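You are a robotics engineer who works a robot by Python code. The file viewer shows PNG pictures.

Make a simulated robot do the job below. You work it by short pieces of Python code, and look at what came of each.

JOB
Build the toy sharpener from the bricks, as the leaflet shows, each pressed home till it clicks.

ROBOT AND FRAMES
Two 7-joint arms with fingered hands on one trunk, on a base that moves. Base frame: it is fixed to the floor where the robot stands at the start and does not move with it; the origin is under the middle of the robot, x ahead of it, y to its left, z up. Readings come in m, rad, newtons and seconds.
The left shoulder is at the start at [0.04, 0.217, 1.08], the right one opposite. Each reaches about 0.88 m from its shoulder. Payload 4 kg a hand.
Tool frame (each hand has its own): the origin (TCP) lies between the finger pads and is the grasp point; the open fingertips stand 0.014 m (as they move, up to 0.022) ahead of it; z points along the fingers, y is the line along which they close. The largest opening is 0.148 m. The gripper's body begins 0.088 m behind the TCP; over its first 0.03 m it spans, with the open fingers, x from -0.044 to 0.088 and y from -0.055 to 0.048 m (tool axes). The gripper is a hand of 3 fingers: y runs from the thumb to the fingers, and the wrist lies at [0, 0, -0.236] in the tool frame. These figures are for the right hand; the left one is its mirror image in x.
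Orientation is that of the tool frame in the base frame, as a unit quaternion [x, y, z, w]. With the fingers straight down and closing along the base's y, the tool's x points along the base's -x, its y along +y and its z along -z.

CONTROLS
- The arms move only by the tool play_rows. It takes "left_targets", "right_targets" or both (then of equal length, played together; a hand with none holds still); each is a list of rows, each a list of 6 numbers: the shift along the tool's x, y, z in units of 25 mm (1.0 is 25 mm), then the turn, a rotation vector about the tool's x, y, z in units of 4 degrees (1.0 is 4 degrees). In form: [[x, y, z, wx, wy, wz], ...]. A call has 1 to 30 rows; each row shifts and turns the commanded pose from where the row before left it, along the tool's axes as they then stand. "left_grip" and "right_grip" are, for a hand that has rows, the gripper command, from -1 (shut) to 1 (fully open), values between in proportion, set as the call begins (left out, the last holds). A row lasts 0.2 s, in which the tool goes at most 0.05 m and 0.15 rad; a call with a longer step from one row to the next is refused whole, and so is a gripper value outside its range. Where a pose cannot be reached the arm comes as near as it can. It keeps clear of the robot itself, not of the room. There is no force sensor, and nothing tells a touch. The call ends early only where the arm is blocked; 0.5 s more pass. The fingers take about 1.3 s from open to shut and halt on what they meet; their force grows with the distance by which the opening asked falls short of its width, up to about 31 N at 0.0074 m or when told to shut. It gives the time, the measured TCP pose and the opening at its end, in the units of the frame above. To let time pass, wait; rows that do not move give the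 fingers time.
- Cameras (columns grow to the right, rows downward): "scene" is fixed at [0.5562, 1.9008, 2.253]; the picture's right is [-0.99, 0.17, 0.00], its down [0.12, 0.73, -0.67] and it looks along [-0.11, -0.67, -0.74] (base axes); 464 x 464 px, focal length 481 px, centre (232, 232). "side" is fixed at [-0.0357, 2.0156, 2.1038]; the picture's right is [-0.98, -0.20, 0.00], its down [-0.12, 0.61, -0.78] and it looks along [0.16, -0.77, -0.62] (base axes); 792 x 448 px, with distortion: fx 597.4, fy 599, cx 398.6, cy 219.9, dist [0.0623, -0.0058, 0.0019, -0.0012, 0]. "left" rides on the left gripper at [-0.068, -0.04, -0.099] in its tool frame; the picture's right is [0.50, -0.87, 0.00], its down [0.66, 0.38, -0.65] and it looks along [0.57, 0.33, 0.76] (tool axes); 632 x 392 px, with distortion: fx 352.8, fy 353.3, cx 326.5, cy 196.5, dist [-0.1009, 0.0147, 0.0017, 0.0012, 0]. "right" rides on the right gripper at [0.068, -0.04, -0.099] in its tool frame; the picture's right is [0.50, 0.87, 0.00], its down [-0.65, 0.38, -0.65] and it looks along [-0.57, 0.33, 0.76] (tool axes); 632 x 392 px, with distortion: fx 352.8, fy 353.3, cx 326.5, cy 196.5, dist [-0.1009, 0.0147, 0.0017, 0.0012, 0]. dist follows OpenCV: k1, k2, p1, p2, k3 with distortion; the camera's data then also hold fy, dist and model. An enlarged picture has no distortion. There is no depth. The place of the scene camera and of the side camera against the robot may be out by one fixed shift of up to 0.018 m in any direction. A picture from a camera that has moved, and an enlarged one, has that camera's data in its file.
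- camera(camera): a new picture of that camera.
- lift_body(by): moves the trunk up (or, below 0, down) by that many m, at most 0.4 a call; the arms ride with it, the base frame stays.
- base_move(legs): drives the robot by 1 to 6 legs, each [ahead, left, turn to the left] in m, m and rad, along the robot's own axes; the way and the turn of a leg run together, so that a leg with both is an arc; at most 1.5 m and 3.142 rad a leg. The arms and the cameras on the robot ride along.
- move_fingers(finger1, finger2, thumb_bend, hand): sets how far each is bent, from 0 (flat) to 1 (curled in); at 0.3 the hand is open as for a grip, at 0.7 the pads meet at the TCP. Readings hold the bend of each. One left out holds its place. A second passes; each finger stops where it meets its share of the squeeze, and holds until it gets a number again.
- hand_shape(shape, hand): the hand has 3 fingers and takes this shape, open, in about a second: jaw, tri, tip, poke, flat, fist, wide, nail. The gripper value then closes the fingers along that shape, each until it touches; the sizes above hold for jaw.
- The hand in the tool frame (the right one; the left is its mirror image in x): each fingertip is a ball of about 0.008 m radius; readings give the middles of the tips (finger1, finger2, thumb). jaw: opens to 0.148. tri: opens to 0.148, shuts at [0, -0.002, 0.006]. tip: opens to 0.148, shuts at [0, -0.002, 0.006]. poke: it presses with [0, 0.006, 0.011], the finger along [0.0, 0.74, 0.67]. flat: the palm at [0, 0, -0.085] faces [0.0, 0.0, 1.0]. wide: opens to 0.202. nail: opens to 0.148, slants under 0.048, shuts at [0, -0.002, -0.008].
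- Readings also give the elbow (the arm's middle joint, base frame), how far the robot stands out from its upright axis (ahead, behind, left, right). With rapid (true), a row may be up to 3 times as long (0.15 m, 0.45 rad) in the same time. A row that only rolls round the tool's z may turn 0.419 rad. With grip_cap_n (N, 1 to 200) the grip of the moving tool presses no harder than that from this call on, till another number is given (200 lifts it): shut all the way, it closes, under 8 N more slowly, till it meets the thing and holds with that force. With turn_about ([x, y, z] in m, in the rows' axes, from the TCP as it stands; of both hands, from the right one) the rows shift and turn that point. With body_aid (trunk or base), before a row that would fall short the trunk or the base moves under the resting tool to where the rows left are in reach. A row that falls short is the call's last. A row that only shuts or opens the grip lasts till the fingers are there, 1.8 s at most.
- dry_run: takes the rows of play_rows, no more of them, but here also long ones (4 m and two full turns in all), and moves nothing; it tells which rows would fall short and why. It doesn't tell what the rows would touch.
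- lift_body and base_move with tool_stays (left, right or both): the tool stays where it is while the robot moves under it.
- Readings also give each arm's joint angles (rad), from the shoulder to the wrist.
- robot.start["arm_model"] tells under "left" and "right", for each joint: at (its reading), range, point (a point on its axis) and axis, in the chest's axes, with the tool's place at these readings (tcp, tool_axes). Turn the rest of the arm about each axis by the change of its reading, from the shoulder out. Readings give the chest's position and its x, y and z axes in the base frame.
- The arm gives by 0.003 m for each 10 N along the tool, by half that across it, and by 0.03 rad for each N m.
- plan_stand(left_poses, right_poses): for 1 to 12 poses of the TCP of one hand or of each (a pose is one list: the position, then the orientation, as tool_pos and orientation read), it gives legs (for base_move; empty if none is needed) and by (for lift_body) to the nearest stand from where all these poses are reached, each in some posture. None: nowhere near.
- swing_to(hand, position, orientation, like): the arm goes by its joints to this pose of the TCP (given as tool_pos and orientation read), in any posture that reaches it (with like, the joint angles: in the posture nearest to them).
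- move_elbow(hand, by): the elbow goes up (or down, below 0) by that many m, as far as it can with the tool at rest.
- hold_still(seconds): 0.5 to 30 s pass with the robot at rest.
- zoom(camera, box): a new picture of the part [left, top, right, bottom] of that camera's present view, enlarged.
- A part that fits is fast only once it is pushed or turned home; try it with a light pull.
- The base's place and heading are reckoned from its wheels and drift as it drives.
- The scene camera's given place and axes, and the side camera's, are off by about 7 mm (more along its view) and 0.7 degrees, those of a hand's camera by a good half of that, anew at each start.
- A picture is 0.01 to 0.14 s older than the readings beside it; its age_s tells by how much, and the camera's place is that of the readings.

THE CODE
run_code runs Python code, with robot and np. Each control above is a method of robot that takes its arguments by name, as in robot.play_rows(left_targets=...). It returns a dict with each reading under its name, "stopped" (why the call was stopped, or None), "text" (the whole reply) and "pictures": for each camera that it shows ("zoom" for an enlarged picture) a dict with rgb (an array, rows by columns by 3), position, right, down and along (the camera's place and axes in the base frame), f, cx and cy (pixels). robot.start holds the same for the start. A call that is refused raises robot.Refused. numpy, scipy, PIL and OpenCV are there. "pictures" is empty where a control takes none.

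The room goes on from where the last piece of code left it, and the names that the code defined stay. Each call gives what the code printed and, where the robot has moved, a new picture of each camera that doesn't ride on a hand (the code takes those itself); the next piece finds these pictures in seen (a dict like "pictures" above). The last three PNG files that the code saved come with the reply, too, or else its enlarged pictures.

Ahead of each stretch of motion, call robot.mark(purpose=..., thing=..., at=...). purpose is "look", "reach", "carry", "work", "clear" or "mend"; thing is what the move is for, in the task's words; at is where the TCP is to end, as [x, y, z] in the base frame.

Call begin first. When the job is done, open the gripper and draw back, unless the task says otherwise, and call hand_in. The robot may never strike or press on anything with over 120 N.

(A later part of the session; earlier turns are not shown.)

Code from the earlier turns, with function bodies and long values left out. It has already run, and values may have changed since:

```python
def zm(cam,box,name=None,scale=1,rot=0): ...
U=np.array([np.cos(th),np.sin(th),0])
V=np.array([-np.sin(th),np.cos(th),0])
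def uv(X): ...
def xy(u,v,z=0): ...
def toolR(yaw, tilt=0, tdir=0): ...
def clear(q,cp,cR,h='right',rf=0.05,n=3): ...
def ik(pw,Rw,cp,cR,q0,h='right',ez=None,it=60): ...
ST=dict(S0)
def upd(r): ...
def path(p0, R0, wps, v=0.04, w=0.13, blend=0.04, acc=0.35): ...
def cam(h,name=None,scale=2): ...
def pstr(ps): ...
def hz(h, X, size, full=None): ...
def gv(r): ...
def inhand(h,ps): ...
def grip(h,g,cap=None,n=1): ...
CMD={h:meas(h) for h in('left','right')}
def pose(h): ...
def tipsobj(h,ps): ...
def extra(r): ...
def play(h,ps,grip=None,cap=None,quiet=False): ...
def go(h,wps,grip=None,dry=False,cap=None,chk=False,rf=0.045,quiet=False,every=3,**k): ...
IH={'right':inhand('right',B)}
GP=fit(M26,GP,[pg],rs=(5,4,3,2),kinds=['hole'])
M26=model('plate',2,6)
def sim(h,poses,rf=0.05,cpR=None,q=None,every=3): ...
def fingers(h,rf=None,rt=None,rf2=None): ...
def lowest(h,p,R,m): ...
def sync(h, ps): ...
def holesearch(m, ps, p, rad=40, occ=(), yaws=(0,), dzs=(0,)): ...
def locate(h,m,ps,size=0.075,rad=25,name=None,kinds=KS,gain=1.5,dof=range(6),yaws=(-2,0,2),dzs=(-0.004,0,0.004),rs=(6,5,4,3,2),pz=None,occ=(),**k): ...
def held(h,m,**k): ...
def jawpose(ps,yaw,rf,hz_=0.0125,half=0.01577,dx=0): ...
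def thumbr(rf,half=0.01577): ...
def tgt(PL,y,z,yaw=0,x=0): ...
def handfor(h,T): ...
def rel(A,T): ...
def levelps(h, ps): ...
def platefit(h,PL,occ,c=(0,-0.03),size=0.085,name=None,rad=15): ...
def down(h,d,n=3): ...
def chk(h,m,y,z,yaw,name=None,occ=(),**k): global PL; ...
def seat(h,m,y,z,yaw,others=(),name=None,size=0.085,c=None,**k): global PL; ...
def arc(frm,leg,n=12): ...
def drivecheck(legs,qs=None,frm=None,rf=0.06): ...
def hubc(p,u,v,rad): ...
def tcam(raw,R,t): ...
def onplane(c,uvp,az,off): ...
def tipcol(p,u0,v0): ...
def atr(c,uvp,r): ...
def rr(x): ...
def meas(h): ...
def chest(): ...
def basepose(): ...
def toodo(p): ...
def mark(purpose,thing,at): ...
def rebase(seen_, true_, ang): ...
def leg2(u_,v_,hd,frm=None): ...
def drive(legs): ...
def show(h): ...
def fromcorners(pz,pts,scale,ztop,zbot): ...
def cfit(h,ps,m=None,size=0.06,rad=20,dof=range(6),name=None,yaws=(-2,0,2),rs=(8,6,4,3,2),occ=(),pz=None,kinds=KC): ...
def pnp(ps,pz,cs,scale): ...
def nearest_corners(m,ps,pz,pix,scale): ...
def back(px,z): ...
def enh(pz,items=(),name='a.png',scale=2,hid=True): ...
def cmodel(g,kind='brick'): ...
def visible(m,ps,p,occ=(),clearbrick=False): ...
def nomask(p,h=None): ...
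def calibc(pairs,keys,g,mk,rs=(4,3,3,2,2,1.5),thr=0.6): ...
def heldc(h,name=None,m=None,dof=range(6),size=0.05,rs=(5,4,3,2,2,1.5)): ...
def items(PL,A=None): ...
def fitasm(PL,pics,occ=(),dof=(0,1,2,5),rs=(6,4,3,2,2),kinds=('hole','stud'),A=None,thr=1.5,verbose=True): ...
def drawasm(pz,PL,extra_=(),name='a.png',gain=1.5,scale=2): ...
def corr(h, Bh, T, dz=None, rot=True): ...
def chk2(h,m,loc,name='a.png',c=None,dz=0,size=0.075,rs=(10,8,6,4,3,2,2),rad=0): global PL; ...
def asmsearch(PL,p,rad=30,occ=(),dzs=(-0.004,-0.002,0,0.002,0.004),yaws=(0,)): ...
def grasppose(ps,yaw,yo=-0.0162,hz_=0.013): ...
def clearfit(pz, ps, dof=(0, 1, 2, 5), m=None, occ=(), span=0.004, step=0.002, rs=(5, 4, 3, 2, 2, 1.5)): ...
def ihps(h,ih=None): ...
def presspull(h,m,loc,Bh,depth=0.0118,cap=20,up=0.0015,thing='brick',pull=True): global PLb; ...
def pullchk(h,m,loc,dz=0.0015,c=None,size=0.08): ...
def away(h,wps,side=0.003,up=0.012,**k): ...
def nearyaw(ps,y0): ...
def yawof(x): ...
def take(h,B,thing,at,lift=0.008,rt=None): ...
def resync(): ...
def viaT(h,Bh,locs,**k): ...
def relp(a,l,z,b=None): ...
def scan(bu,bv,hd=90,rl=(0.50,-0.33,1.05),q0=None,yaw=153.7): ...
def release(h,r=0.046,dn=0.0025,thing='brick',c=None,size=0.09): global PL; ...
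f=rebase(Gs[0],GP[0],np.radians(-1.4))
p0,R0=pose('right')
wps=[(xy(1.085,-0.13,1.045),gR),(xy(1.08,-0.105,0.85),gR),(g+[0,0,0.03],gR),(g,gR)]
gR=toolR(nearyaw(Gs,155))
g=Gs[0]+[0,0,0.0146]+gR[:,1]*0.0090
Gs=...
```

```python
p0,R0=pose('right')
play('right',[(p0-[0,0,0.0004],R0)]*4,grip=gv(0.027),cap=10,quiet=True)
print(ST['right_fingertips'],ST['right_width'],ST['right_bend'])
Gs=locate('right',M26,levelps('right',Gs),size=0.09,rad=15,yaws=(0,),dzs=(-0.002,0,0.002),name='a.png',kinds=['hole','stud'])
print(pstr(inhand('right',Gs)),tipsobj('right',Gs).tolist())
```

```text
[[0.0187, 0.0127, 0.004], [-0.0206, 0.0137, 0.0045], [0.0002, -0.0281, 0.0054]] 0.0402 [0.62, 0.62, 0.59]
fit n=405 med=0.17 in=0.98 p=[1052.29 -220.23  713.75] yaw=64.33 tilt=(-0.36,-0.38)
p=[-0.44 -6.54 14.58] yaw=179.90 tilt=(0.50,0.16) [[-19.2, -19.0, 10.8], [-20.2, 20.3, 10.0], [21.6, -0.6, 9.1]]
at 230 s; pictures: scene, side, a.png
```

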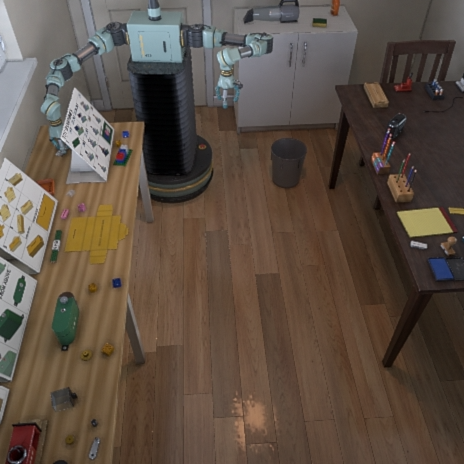

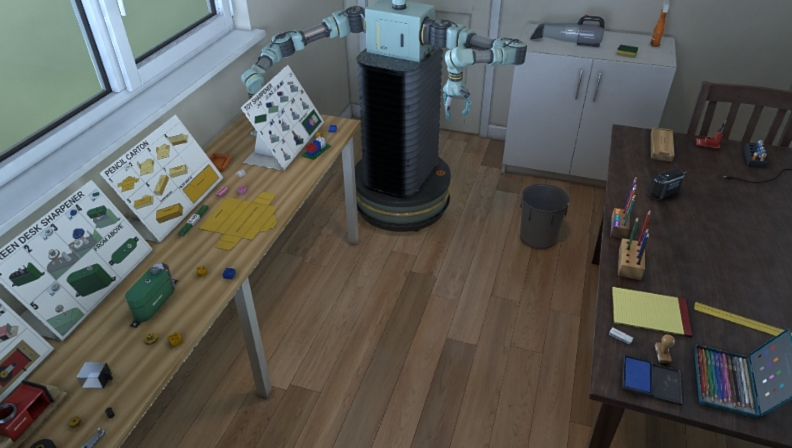

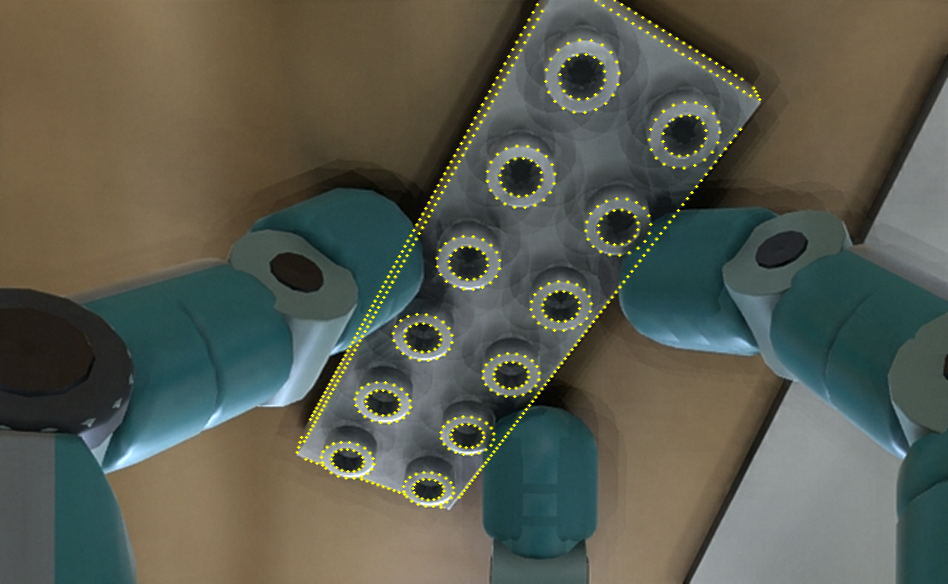

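```python
down('right',0.0028,2)
print(ST['right_fingertips'],ST['right_width'],ST['right_bend'],((meas('right')[0]-CMD['right'][0])*1000).round(1))
Gs=locate('right',M26,levelps('right',Gs),size=0.09,rad=15,yaws=(0,),dzs=(-0.002,0,0.002),name='a.png',kinds=['hole','stud'])
print(pstr(inhand('right',Gs)),tipsobj('right',Gs).tolist())
```

```text
[[0.0187, 0.0127, 0.004], [-0.0206, 0.0137, 0.0045], [0.0002, -0.0281, 0.0054]] 0.0401 [0.62, 0.62, 0.59] [-0.5 -0.1  5.2]
fit n=406 med=0.15 in=0.98 p=[1052.29 -220.32  711.24] yaw=64.38 tilt=(-0.29,-0.32)
p=[-0.36 -6.58 14.28] yaw=179.84 tilt=(0.42,0.12) [[-19.3, -18.9, 10.5], [-20.2, 20.4, 9.7], [21.5, -0.6, 8.8]]
at 230 s; pictures: scene, side, a.png
```

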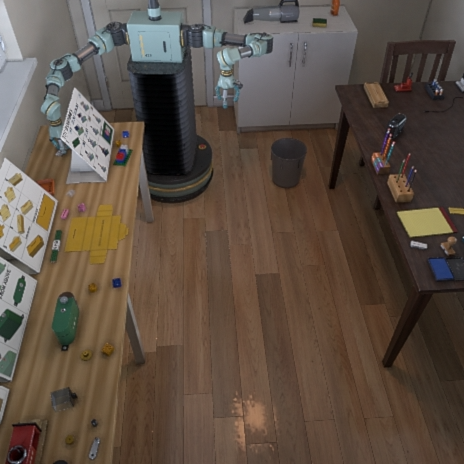

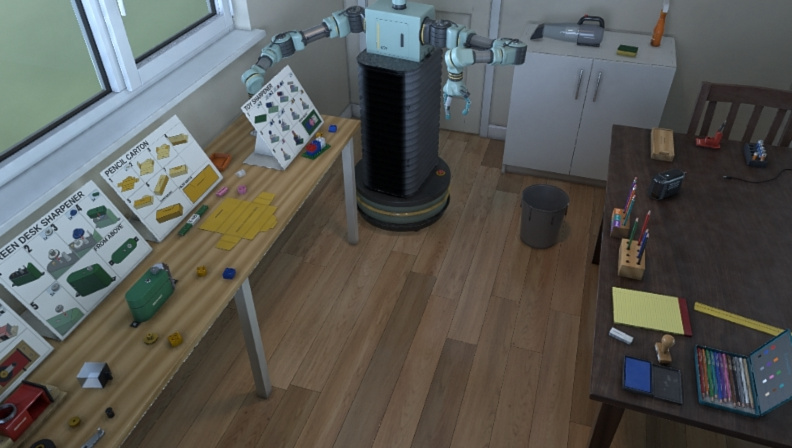

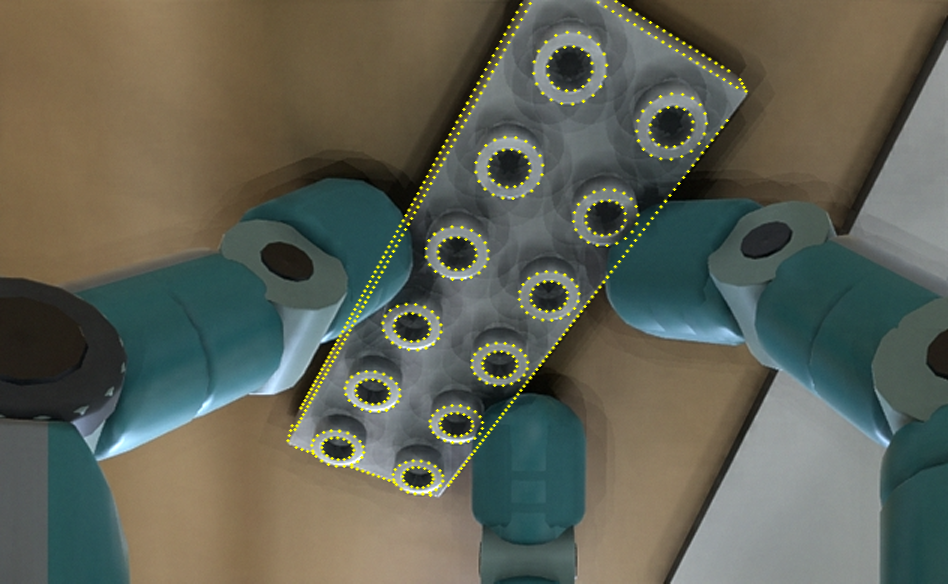

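```python
mark('mend','grey 2x6 plate',pose('right')[0])
grip('right',gv(0.034))
Gq=locate('right',M26,levelps('right',Gs),size=0.09,rad=15,yaws=(0,),dzs=(-0.002,0,0.002),kinds=['hole','stud'])
print(pstr(inhand('right',Gq)),tipsobj('right',Gq).tolist(),((meas('right')[0]-CMD['right'][0])*1000).round(1))
grip('right',gv(0.0285),cap=8,n=3)
Gs=locate('right',M26,levelps('right',Gq),size=0.09,rad=15,yaws=(0,),dzs=(-0.002,0,0.002),name='a.png',kinds=['hole','stud'])
print(pstr(inhand('right',Gs)),tipsobj('right',Gs).tolist(),((meas('right')[0]-CMD['right'][0])*1000).round(1))
```

```text
t 231.5 w 0.0523 [0.59, 0.59, 0.55] [[0.0236, 0.016, 0.0042], [-0.0246, 0.0167, 0.0042], [-0.0004, -0.0329, 0.0048]] []
fit n=427 med=0.15 in=1.00 p=[1052.72 -220.15  712.57] yaw=64.31 tilt=(-0.07,-0.41)
p=[-0.7  -6.89 12.95] yaw=179.91 tilt=(0.40,-0.11) [[-22.9, -24.2, 8.9], [-23.6, 24.0, 8.5], [26.0, -0.3, 8.2]] [-3.   0.2  2. ]
t 232.6 w 0.0416 [0.64, 0.63, 0.58] [[0.0168, 0.0116, 0.0041], [-0.0181, 0.012, 0.0028], [-0.0003, -0.0301, 0.0051]] []
fit n=414 med=0.15 in=0.98 p=[1053.8  -220.64  711.97] yaw=64.85 tilt=(-0.04,-0.44)
p=[-0.72 -8.08 13.56] yaw=179.38 tilt=(0.41,-0.16) [[-19.9, -17.2, 9.5], [-19.9, 17.7, 10.6], [22.0, -0.6, 8.5]] [ 0.4 -0.5  3.9]
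at 233 s; pictures: scene, side, a.png
```

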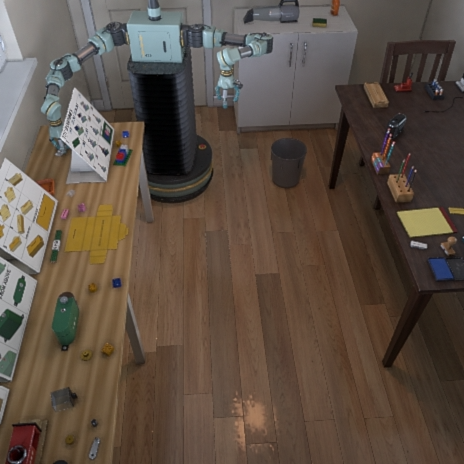

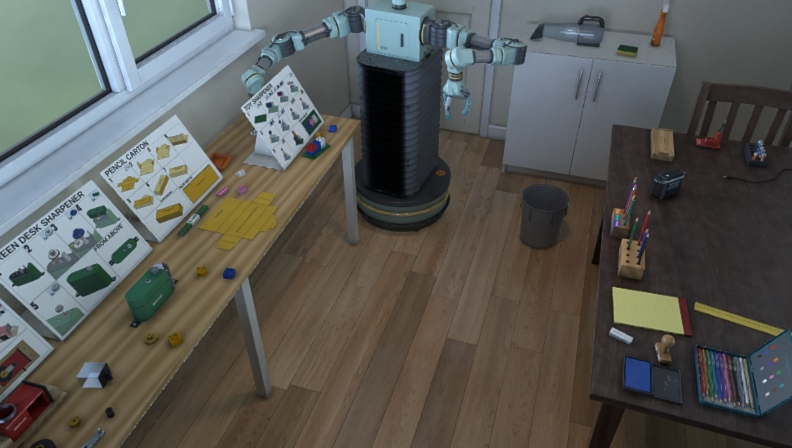

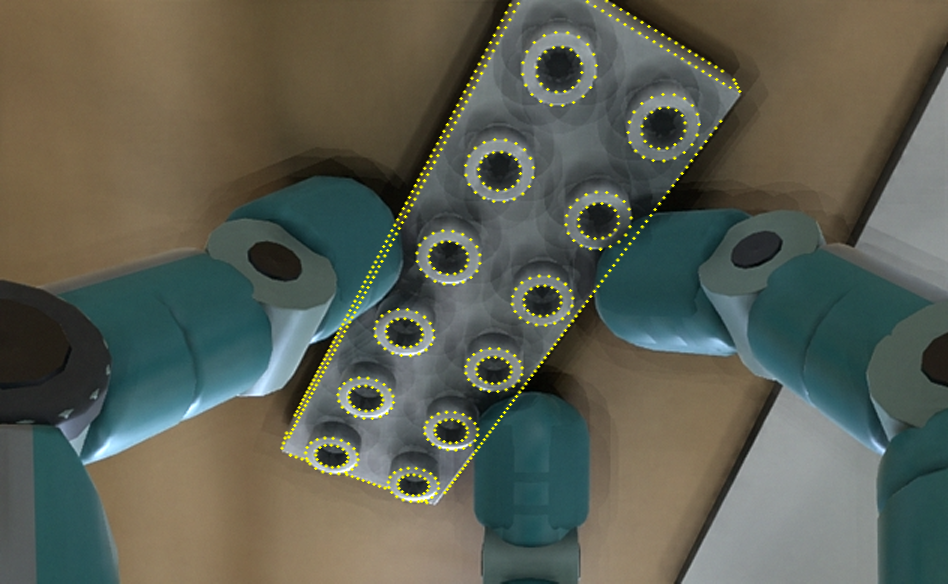

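```python
fingers('right',0.0285,None)
Gq=locate('right',M26,levelps('right',Gs),size=0.09,rad=15,yaws=(0,),dzs=(-0.002,0,0.002),kinds=['hole','stud'])
print(pstr(inhand('right',Gq)),tipsobj('right',Gq).tolist(),((meas('right')[0]-CMD['right'][0])*1000).round(1))
```

```text
t 233.7 w 0.0375 [0.59, 0.59, 0.57] [[25.3, 15.9, 3.2], [-25.7, 17.3, 3.3], [-0.3, -30.1, 5.1]] []
fit n=425 med=0.15 in=0.99 p=[1051.85 -219.57  712.45] yaw=64.28 tilt=(0.01,-0.47)
p=[-0.85 -5.86 13.07] yaw=179.95 tilt=(0.42,-0.21) [[-21.8, -26.1, 10.0], [-23.2, 24.9, 9.5], [24.2, -0.5, 8.1]] [ 0.5 -0.6  3.5]
at 234 s; pictures: scene, side, 585_zoom.png
```

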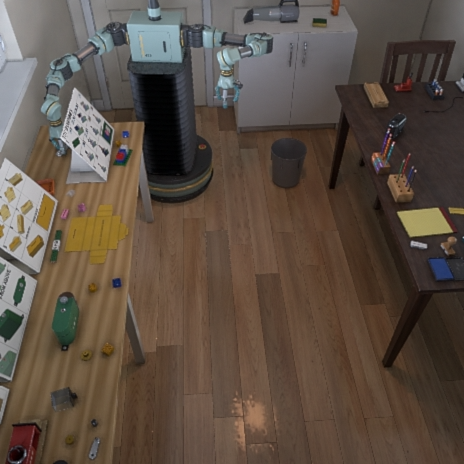

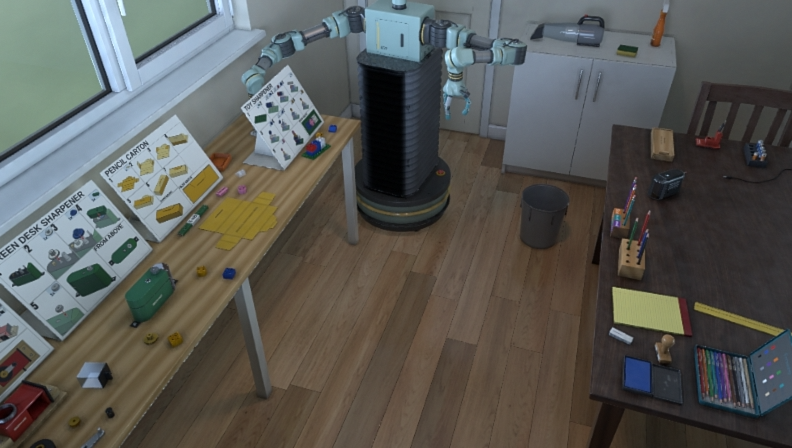

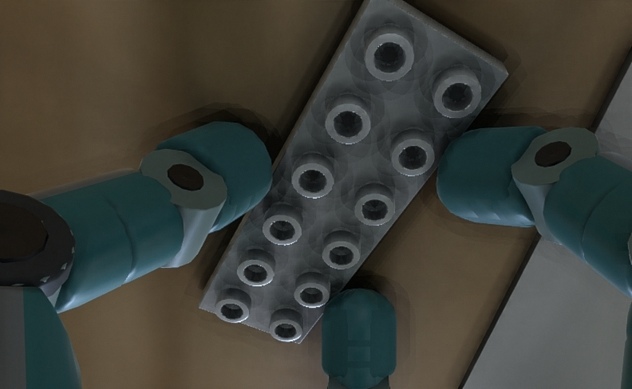

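```python
fingers('right',None,0.0238)
Gq=locate('right',M26,levelps('right',Gq),size=0.09,rad=15,yaws=(0,),dzs=(-0.002,0,0.002),kinds=['hole','stud'])
IH['right']=inhand('right',Gq);print(pstr(IH['right']),tipsobj('right',Gq).tolist())
mark('carry','grey 2x6 plate',xy(0.96,-0.18,1.05))
down('right',-0.009,3)
Gh=held('right',M26,size=0.09,rad=20,yaws=(0,),dzs=(-0.004,-0.002,0,0.002,0.004,0.006),kinds=['hole','stud'],name='a.png');print(ST['right_fingertips'])
```

```text
t 234.6 w 0.037 [0.59, 0.58, 0.59] [[25.3, 15.9, 3.2], [-25.7, 17.3, 3.3], [0.1, -28.2, 5.6]] []
fit n=423 med=0.15 in=0.99 p=[1050.88 -219.14  711.38] yaw=64.32 tilt=(0.19,-0.51)
p=[-0.81 -4.8  14.15] yaw=179.90 tilt=(0.38,-0.40) [[-20.8, -26.0, 11.0], [-22.1, 25.0, 10.5], [23.3, -0.9, 8.7]]
fit n=418 med=0.16 in=0.97 p=[1050.33 -218.54  714.15] yaw=63.44 tilt=(-0.37,-0.50)
  in hand p=[-1.11 -4.04 20.38] yaw=180.78 tilt=(0.61,0.11) tips [[-18.4, -26.5, 15.3], [-19.7, 24.9, 15.4], [23.1, -0.4, 13.5]]
[[0.0253, 0.0148, 0.0054], [-0.0261, 0.0154, 0.0047], [-0.0002, -0.0271, 0.0068]]
at 236 s; pictures: scene, side, a.png
```

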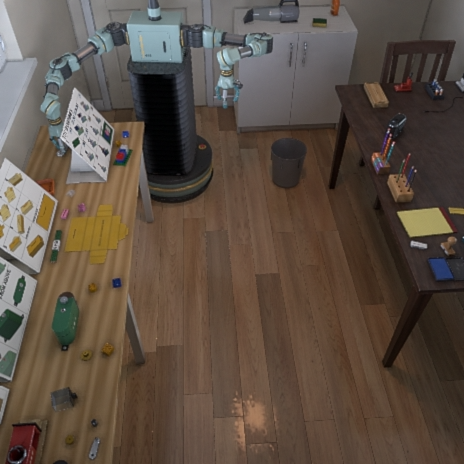

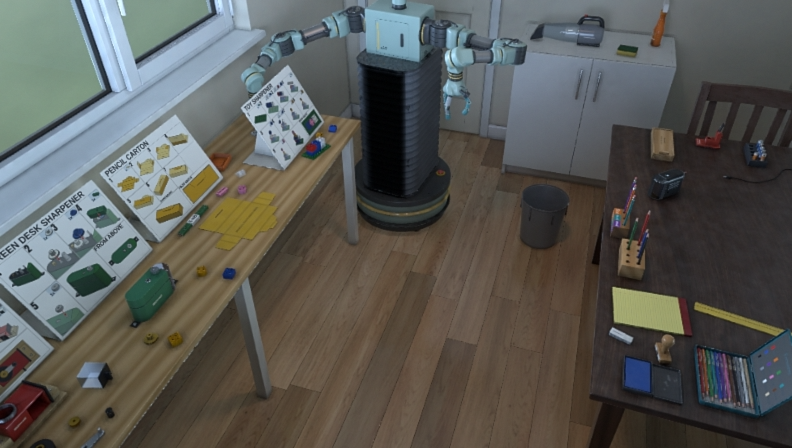

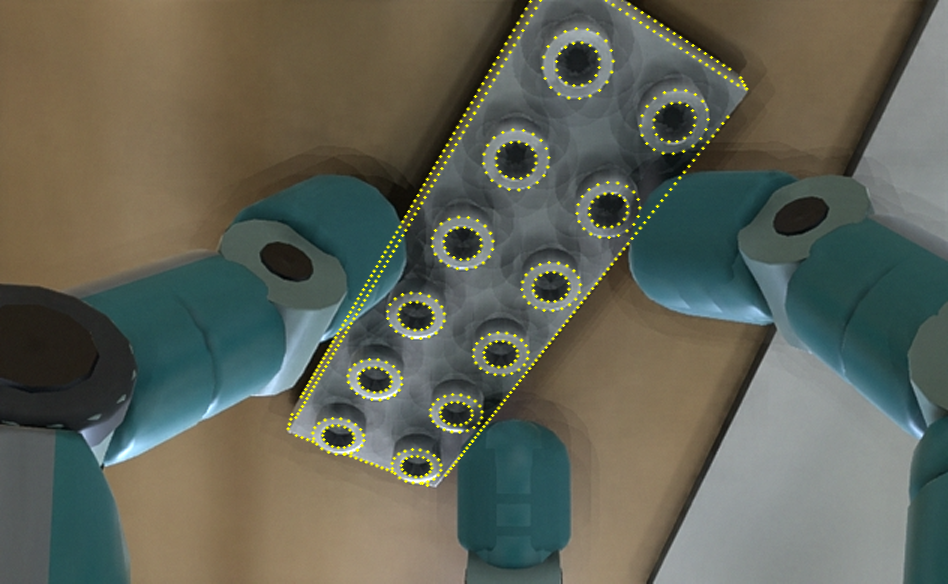

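```python
Gs=Gh
gR=toolR(nearyaw(Gs,155));g=Gs[0]+[0,0,0.0145]+gR[:,1]*0.0098
mark('mend','grey 2x6 plate',g)
fingers('right',None,0.0365)
p0,R0=pose('right')
play('right',[(np.r_[g[:2],p0[2]],gR),(g+[0,0,0.002],gR),(g,gR)],cap=12,quiet=True)
Gq=locate('right',M26,levelps('right',Gs),size=0.09,rad=15,yaws=(0,),dzs=(-0.002,0,0.002),kinds=['hole','stud'],name='a.png')
print(pstr(inhand('right',Gq)),tipsobj('right',Gq).tolist(),ST['right_fingertips'])
```

```text
t 236.9 w 0.0436 [0.58, 0.58, 0.54] [[26.7, 15.5, 4.8], [-25.8, 15.1, 5.5], [0.2, -38.7, 6.0]] []
fit n=432 med=0.13 in=1.00 p=[1051.56 -219.4   713.95] yaw=63.12 tilt=(-0.24,-0.45)
p=[  0.22 -11.29  14.7 ] yaw=180.32 tilt=(0.51,0.01) [[-26.2, -26.4, 8.7], [-26.5, 25.9, 9.0], [27.4, 0.2, 8.7]] [[0.0265, 0.0151, 0.0062], [-0.0258, 0.0151, 0.0055], [0.0002, -0.0387, 0.006]]
at 238 s; pictures: scene, side, a.png
```

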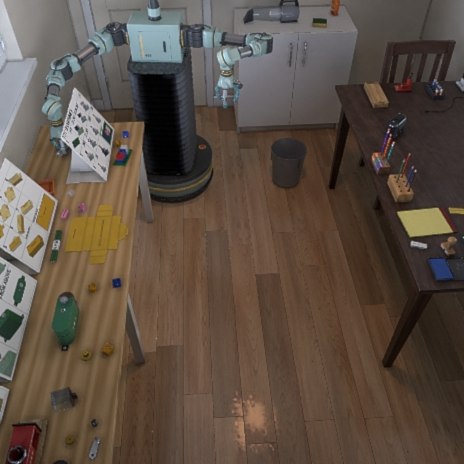

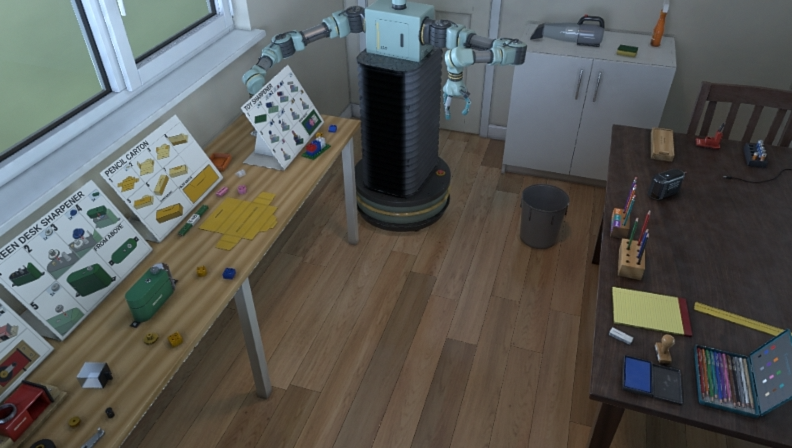

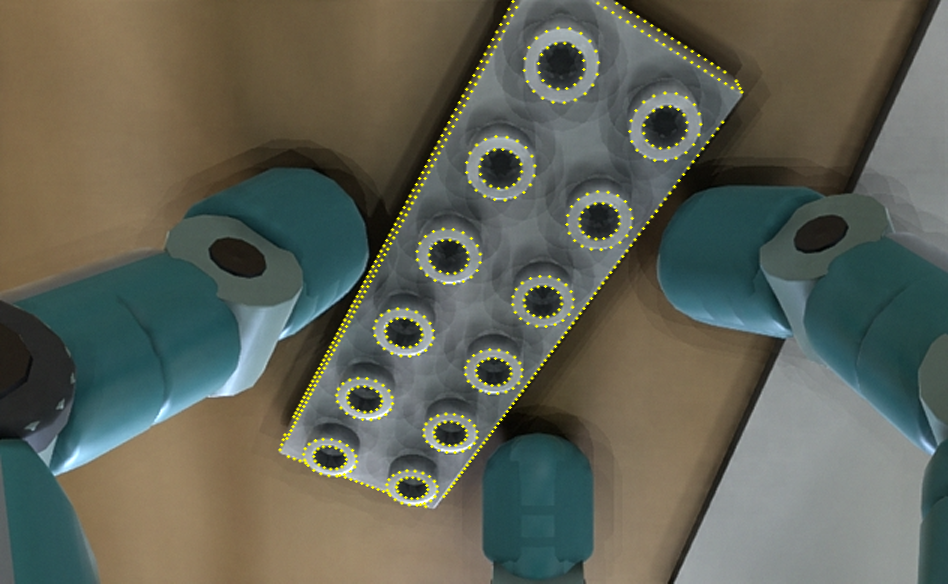

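```python
fingers('right',None,0.0250)
Gq=locate('right',M26,levelps('right',(Gq[0]+gR[:,1]*0.004,Gq[1])),size=0.09,rad=15,yaws=(0,),dzs=(-0.002,0,0.002),kinds=['hole','stud'],name='a.png')
IH['right']=inhand('right',Gq);print(pstr(IH['right']),tipsobj('right',Gq).tolist())
```

```text
t 239.4 w 0.0333 [0.58, 0.58, 0.59] [[26.4, 14.1, 5.4], [-25.7, 13.4, 6.2], [-0.7, -26.2, 4.7]] []
fit n=406 med=0.15 in=0.98 p=[1046.66 -216.93  713.16] yaw=63.49 tilt=(-0.35,-0.43)
p=[ 0.19 -5.8  15.49] yaw=179.95 tilt=(0.54,0.12) [[-19.9, -26.1, 10.4], [-19.2, 26.0, 9.1], [20.4, 1.0, 10.7]]
at 239 s; pictures: scene, side, a.png
```

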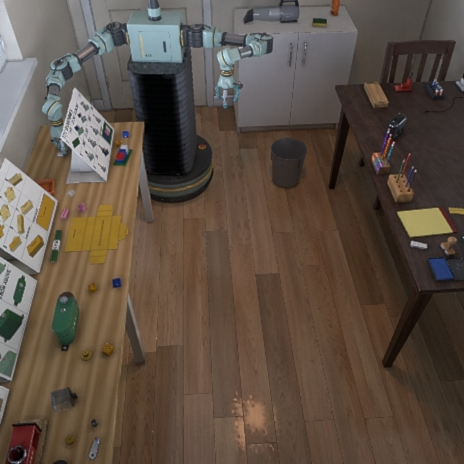

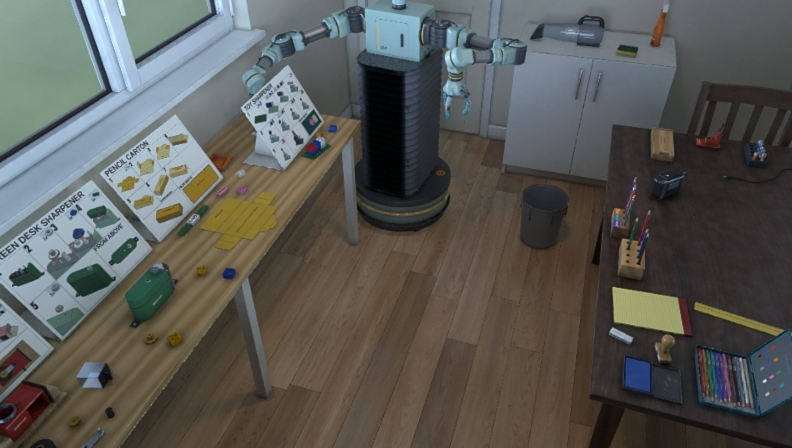

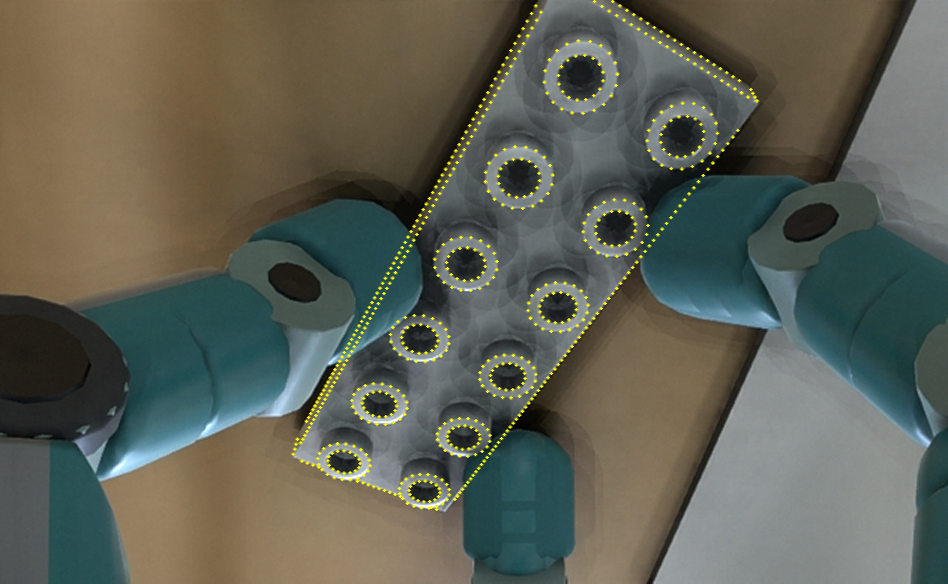

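```python
mark('carry','grey 2x6 plate',xy(0.96,-0.18,1.05))
down('right',-0.007,3)
Gh=held('right',M26,size=0.09,rad=20,yaws=(0,),dzs=(-0.004,-0.002,0,0.002,0.004,0.006),kinds=['hole','stud'],name='a.png');print(ST['right_fingertips'])
```

```text
fit n=416 med=0.18 in=0.99 p=[1047.   -217.41  714.17] yaw=63.88 tilt=(-0.36,-0.42)
  in hand p=[ 0.48 -6.32 21.48] yaw=179.56 tilt=(0.54,0.13) tips [[-21.3, -25.4, 15.7], [-21.8, 26.8, 15.0], [20.5, 0.7, 15.4]]
[[0.0262, 0.0148, 0.0061], [-0.026, 0.0157, 0.0063], [-0.0002, -0.0268, 0.006]]
at 241 s; pictures: scene, side, a.png
```

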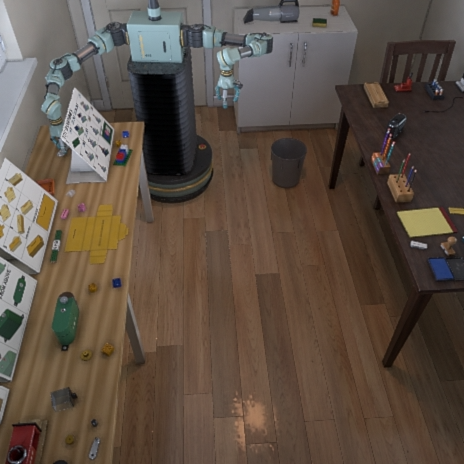

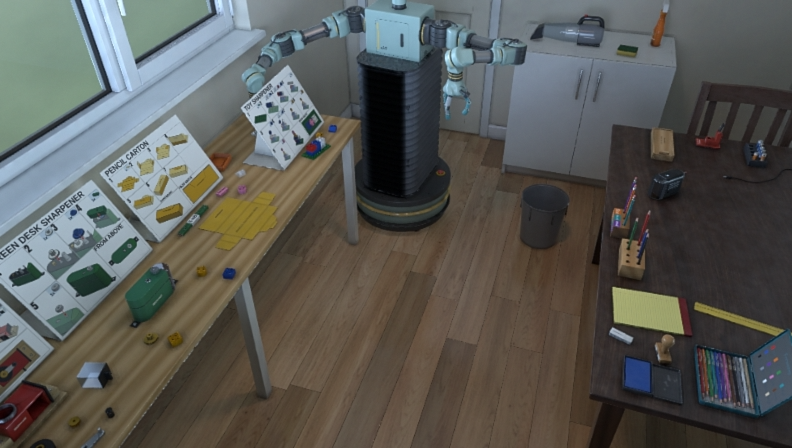

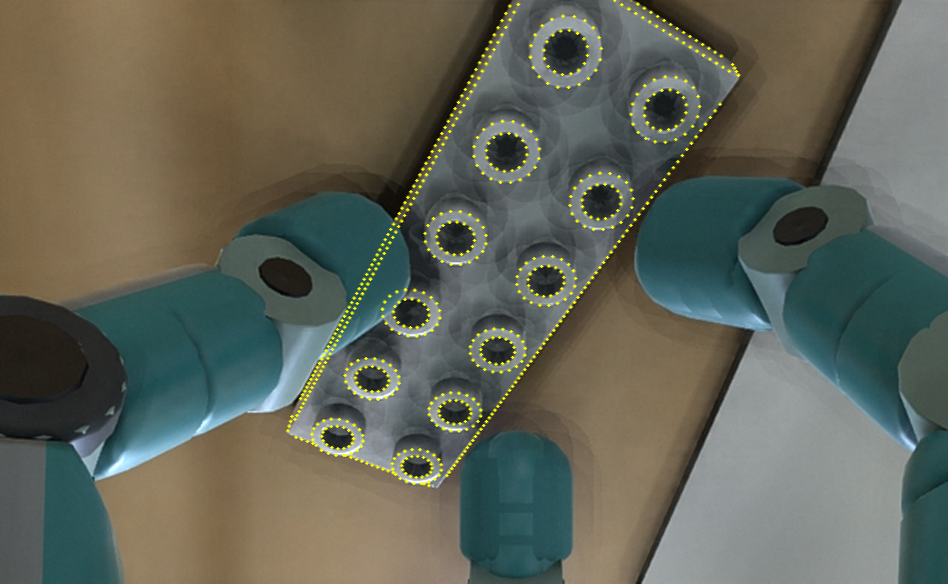

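```python
Gs=Gh
mid=(np.mean(np.array(ST['right_fingertips'])[:2,1])+ST['right_fingertips'][2][1])/2;print(mid)
gR=toolR(nearyaw(Gs,155));g=Gs[0]+[0,0,0.0142]-gR[:,1]*mid
mark('mend','grey 2x6 plate',g)
play('right',[(g+[0,0,z],gR) for z in (0.004,0.001,-0.002,-0.005)],quiet=True)
Gq=locate('right',M26,levelps('right',(Gs[0]-[0,0,0.004],Gs[1])),size=0.09,rad=15,yaws=(0,),dzs=(-0.002,0,0.002),kinds=['hole','stud'],name='a.png')
print(pstr(inhand('right',Gq)),tipsobj('right',Gq).tolist(),ST['right_fingertips'])
```

```text
-0.005775000000000001
fit n=417 med=0.16 in=1.00 p=[1046.58 -217.81  709.11] yaw=64.04 tilt=(0.01,-0.15)
p=[ 0.55 -5.57 14.25] yaw=179.84 tilt=(0.13,-0.08) [[-22.3, -25.5, 9.0], [-20.8, 25.6, 8.7], [21.2, 0.7, 8.3]] [[0.0261, 0.0166, 0.0053], [-0.025, 0.0153, 0.0055], [-0.0002, -0.0268, 0.006]]
at 242 s; pictures: scene, side, a.png
```

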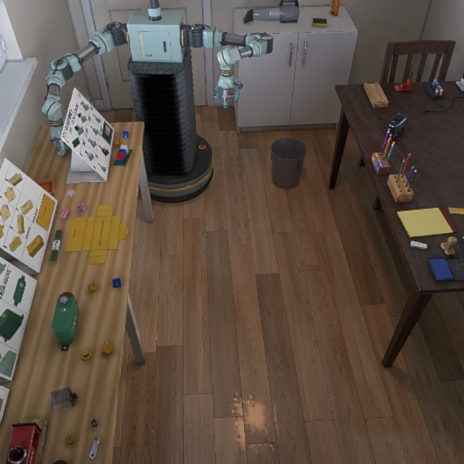

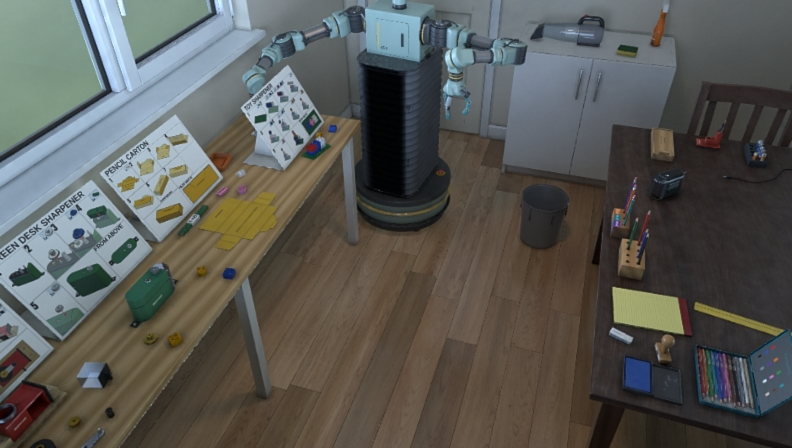

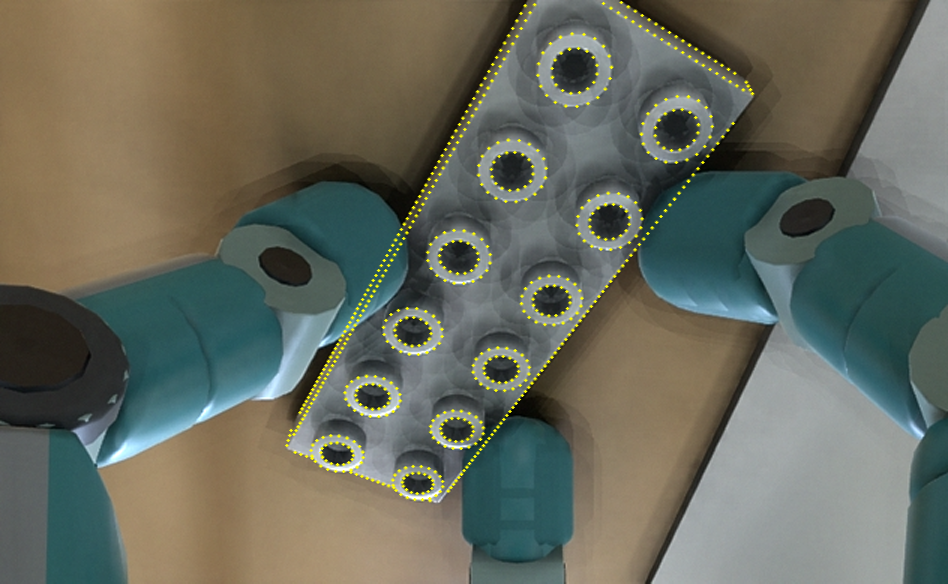

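```python
IH['right']=inhand('right',Gq)
mark('carry','grey 2x6 plate',xy(0.96,-0.18,1.05))
p0,R0=pose('right')
play('right',[(p0+[0,0,z],R0) for z in (0.003,0.0055,0.008,0.011)],quiet=True)
Gh=held('right',M26,size=0.09,rad=20,yaws=(0,),dzs=(-0.004,-0.002,0,0.002,0.004,0.006),kinds=['hole','stud'],name='a.png');print(ST['right_fingertips'])
```

```text
fit n=414 med=0.16 in=0.99 p=[1046.32 -216.6   715.22] yaw=64.11 tilt=(-0.24,-0.44)
  in hand p=[-0.43 -4.81 19.14] yaw=179.78 tilt=(0.51,0.02) tips [[-20.3, -28.0, 12.9], [-19.8, 25.7, 12.8], [22.1, -0.7, 12.2]]
[[0.0278, 0.0154, 0.0065], [-0.0259, 0.0151, 0.0061], [0.0003, -0.0269, 0.0069]]
at 243 s; pictures: scene, side, a.png
```

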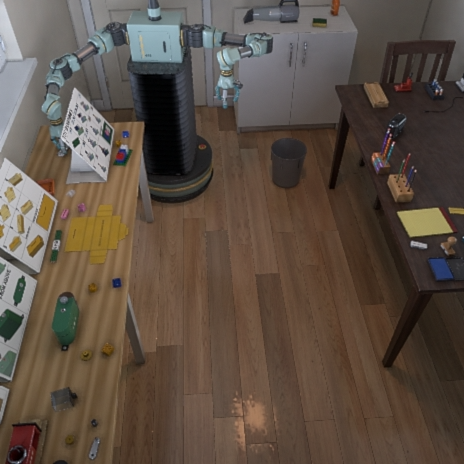

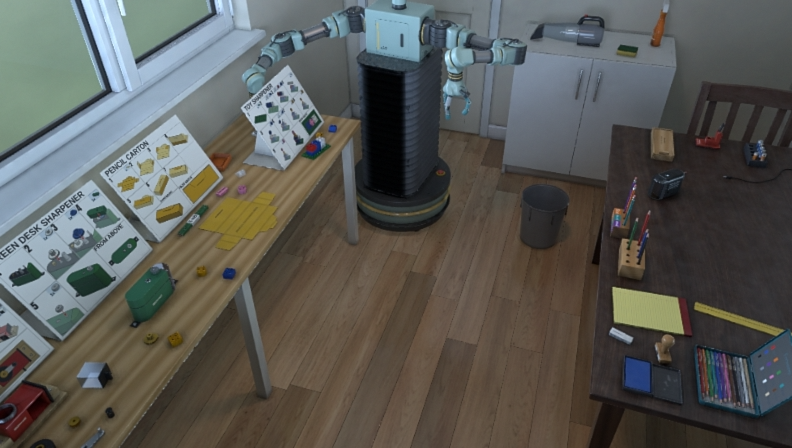

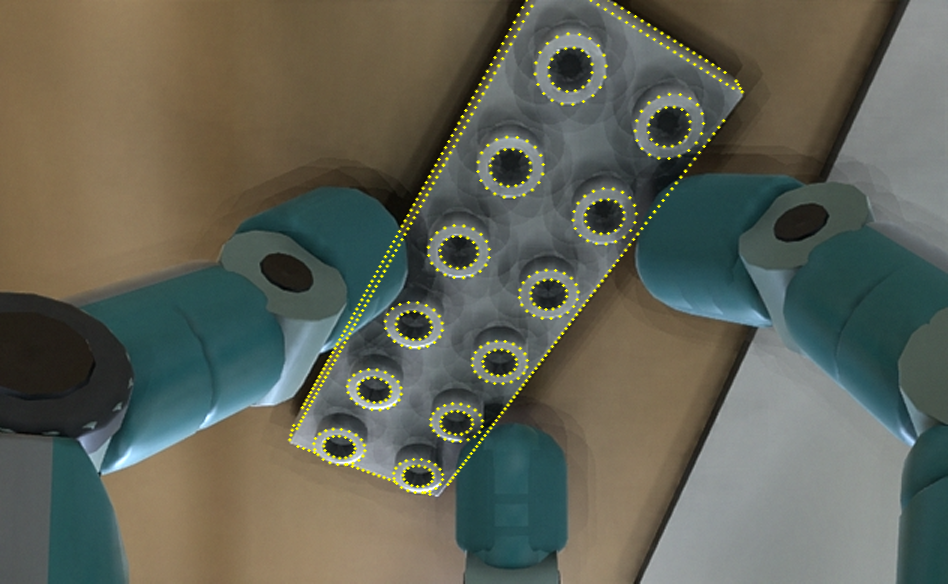

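```python
p0,R0=pose('right');print(uv(p0))
for du in (0,0.015,0.03):
    for dv in (0,0.03):
        for dz in (0.012,0.03):
            pp=p0+U*du+V*dv+[0,0,dz];q,e,el=ik(pp,R0,*chest(),np.array(ST['right_joint angles']),'right')
            print(du,dv,dz,clear(q,*chest(),'right',0.082,4))
```

```text
[ 1.0589 -0.1011  0.7344]
0 0 0.012 [(0.009, 'rib', 'Ftip'), (0.017, 'table', 'Ftip'), (0.028, 'leaf', 'fore'), (0.069, 'sill', 'cap')]
0 0 0.03 [(0.009, 'rib', 'Ftip'), (0.034, 'leaf', 'fore'), (0.035, 'table', 'Ftip'), (0.069, 'sill', 'cap')]
0 0.03 0.012 [(0.005, 'leaf', 'fore'), (0.017, 'table', 'Ftip'), (0.039, 'rib', 'Ftip'), (0.07, 'sill', 'cap')]
0 0.03 0.03 [(0.015, 'leaf', 'fore'), (0.035, 'table', 'Ftip'), (0.039, 'rib', 'Ftip'), (0.07, 'sill', 'cap')]
0.015 0 0.012 [(0.013, 'rib', 'Ftip'), (0.017, 'table', 'Ftip'), (0.033, 'leaf', 'fore'), (0.054, 'sill', 'cap')]
0.015 0 0.03 [(0.015, 'rib', 'Ftip'), (0.035, 'table', 'Ftip'), (0.04, 'leaf', 'fore'), (0.054, 'sill', 'cap')]
0.015 0.03 0.012 [(0.003, 'leaf', 'fore'), (0.017, 'table', 'Ftip'), (0.04, 'rib', 'Ftip'), (0.056, 'sill', 'cap')]
0.015 0.03 0.03 [(0.015, 'leaf', 'fore'), (0.035, 'table', 'Ftip'), (0.042, 'rib', 'Ftip'), (0.056, 'sill', 'cap')]
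0.03 0 0.012 [(0.017, 'table', 'Ftip'), (0.023, 'rib', 'Ftip'), (0.036, 'leaf', 'fore'), (0.04, 'sill', 'cap')]
0.03 0 0.03 [(0.026, 'rib', 'Ftip'), (0.035, 'table', 'Ftip'), (0.04, 'sill', 'cap'), (0.044, 'leaf', 'fore')]
0.03 0.03 0.012 [(-0.003, 'leaf', 'fore'), (0.017, 'table', 'Ftip'), (0.042, 'sill', 'cap'), (0.046, 'rib', 'Ftip')]
0.03 0.03 0.03 [(0.011, 'leaf', 'fore'), (0.035, 'table', 'Ftip'), (0.042, 'sill', 'cap'), (0.048, 'rib', 'Ftip')]
at 243 s; pictures: none, as the robot has not moved
```

```python
Gs=(np.r_[Gh[0][:2],0.7142],Gh[1])
mark('mend','grey 2x6 plate',p0)
go('right',[(p0+[0,0,0.012],R0),(p0+U*0.025+V*0.005+[0,0,0.025],R0)],v=0.015,blend=0.006,quiet=True)
r=upd(robot.hand_shape(shape='nail',hand='right'));print(ST['right_fingertips'],ST['right_width'],extra(r))
gR=toolR(nearyaw(Gs,155));g=Gs[0]+[0,0,0.03]+gR[:,1]*0.008
p1,_=pose('right')
play('right',[(p1,gR),(p1,gR)]+path(p1,gR,[(g,gR)],v=0.008),grip=2*0.048/0.148-1,cap=5)
print(ST['right_fingertips'],ST['right_width'],ST['right_bend'])
Gs=locate('right',M26,levelps('right',Gs),size=0.11,rad=20,yaws=(0,),dzs=(-0.002,0,0.002),dof=(0,1,2,5),kinds=['hole','stud'],name='a.png');print(tipsobj('right',Gs).tolist())
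cam('right','b.png',2);
```

```text
[[0.0703, 0.0403, 0.0061], [-0.0697, 0.0403, 0.0078], [-0.0003, -0.0798, 0.0059]] 0.1398 []
right uv [ 1.055 -0.1    0.745] yaw 154.0 meas-cmd [-1.  -0.1  1.3] [-0.22  0.14 -0.13] w 0.0488 q [ 1.37  0.77 -1.49  0.98 -2.19  1.74  1.46] elb [ 1.04 -0.38  1.02] t 248.2
[[0.0272, 0.0159, -0.0088], [-0.0269, 0.0157, -0.0085], [0.0012, -0.0314, -0.0073]] 0.0488 [0.61, 0.61, 0.49]
fit n=415 med=0.16 in=1.00 p=[1046.66 -217.2   714.04] yaw=64.38 tilt=(-0.14,-0.22)
[[-24.6, -26.5, 39.1], [-24.1, 27.6, 38.6], [22.9, -0.8, 37.5]]
at 248 s; pictures: scene, side, a.png, b.png
```

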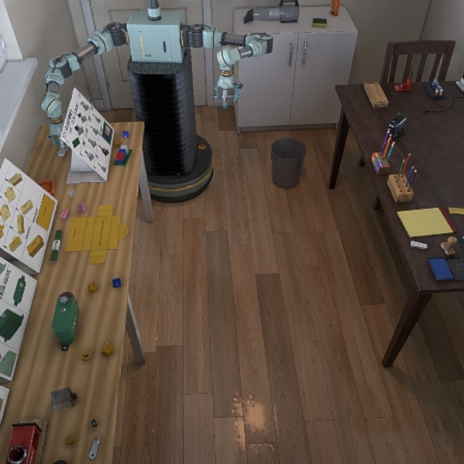

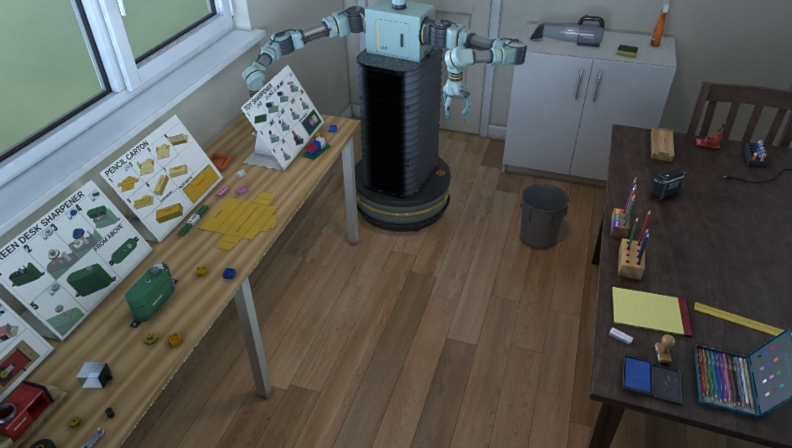

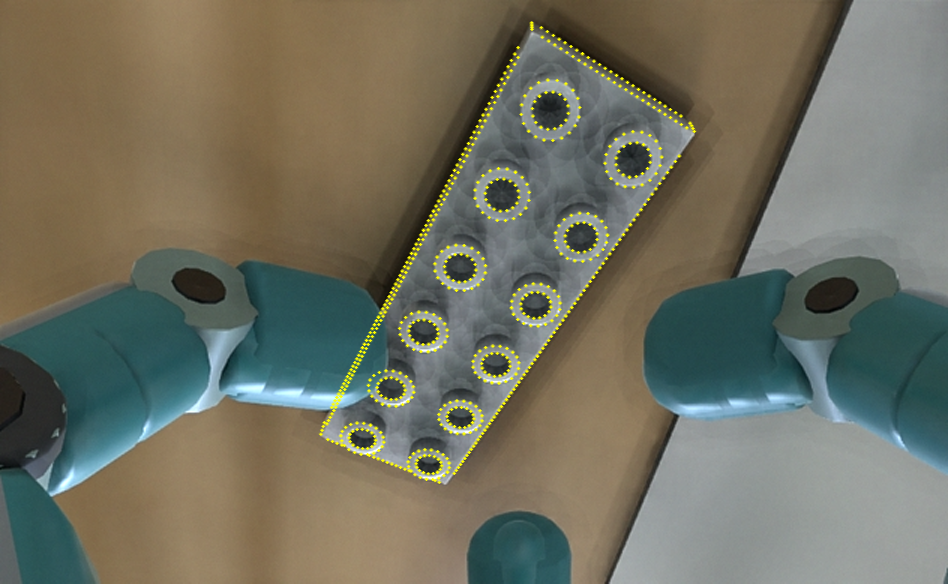

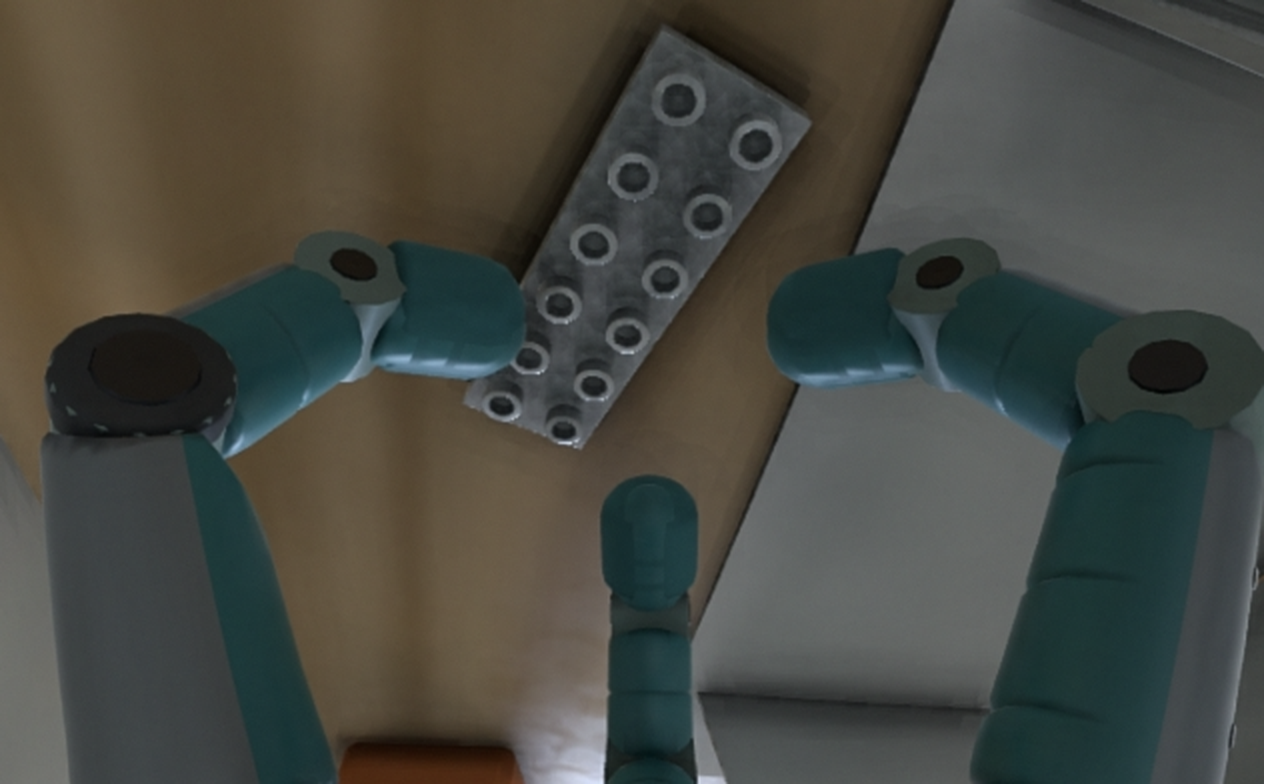

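```python
zm('scene',[30,110,95,175],'a.png',2)
pz=hz('right',pose('right')[0]+gR@[0,-0.026,-0.004],0.035);enh(pz,[],'b.png',2)
pz=hz('right',pose('right')[0]+gR@[0.022,0.012,-0.004],0.035);enh(pz,[],'c.png',2)
```

```text
at 248 s; pictures: a.png, b.png, c.png
```

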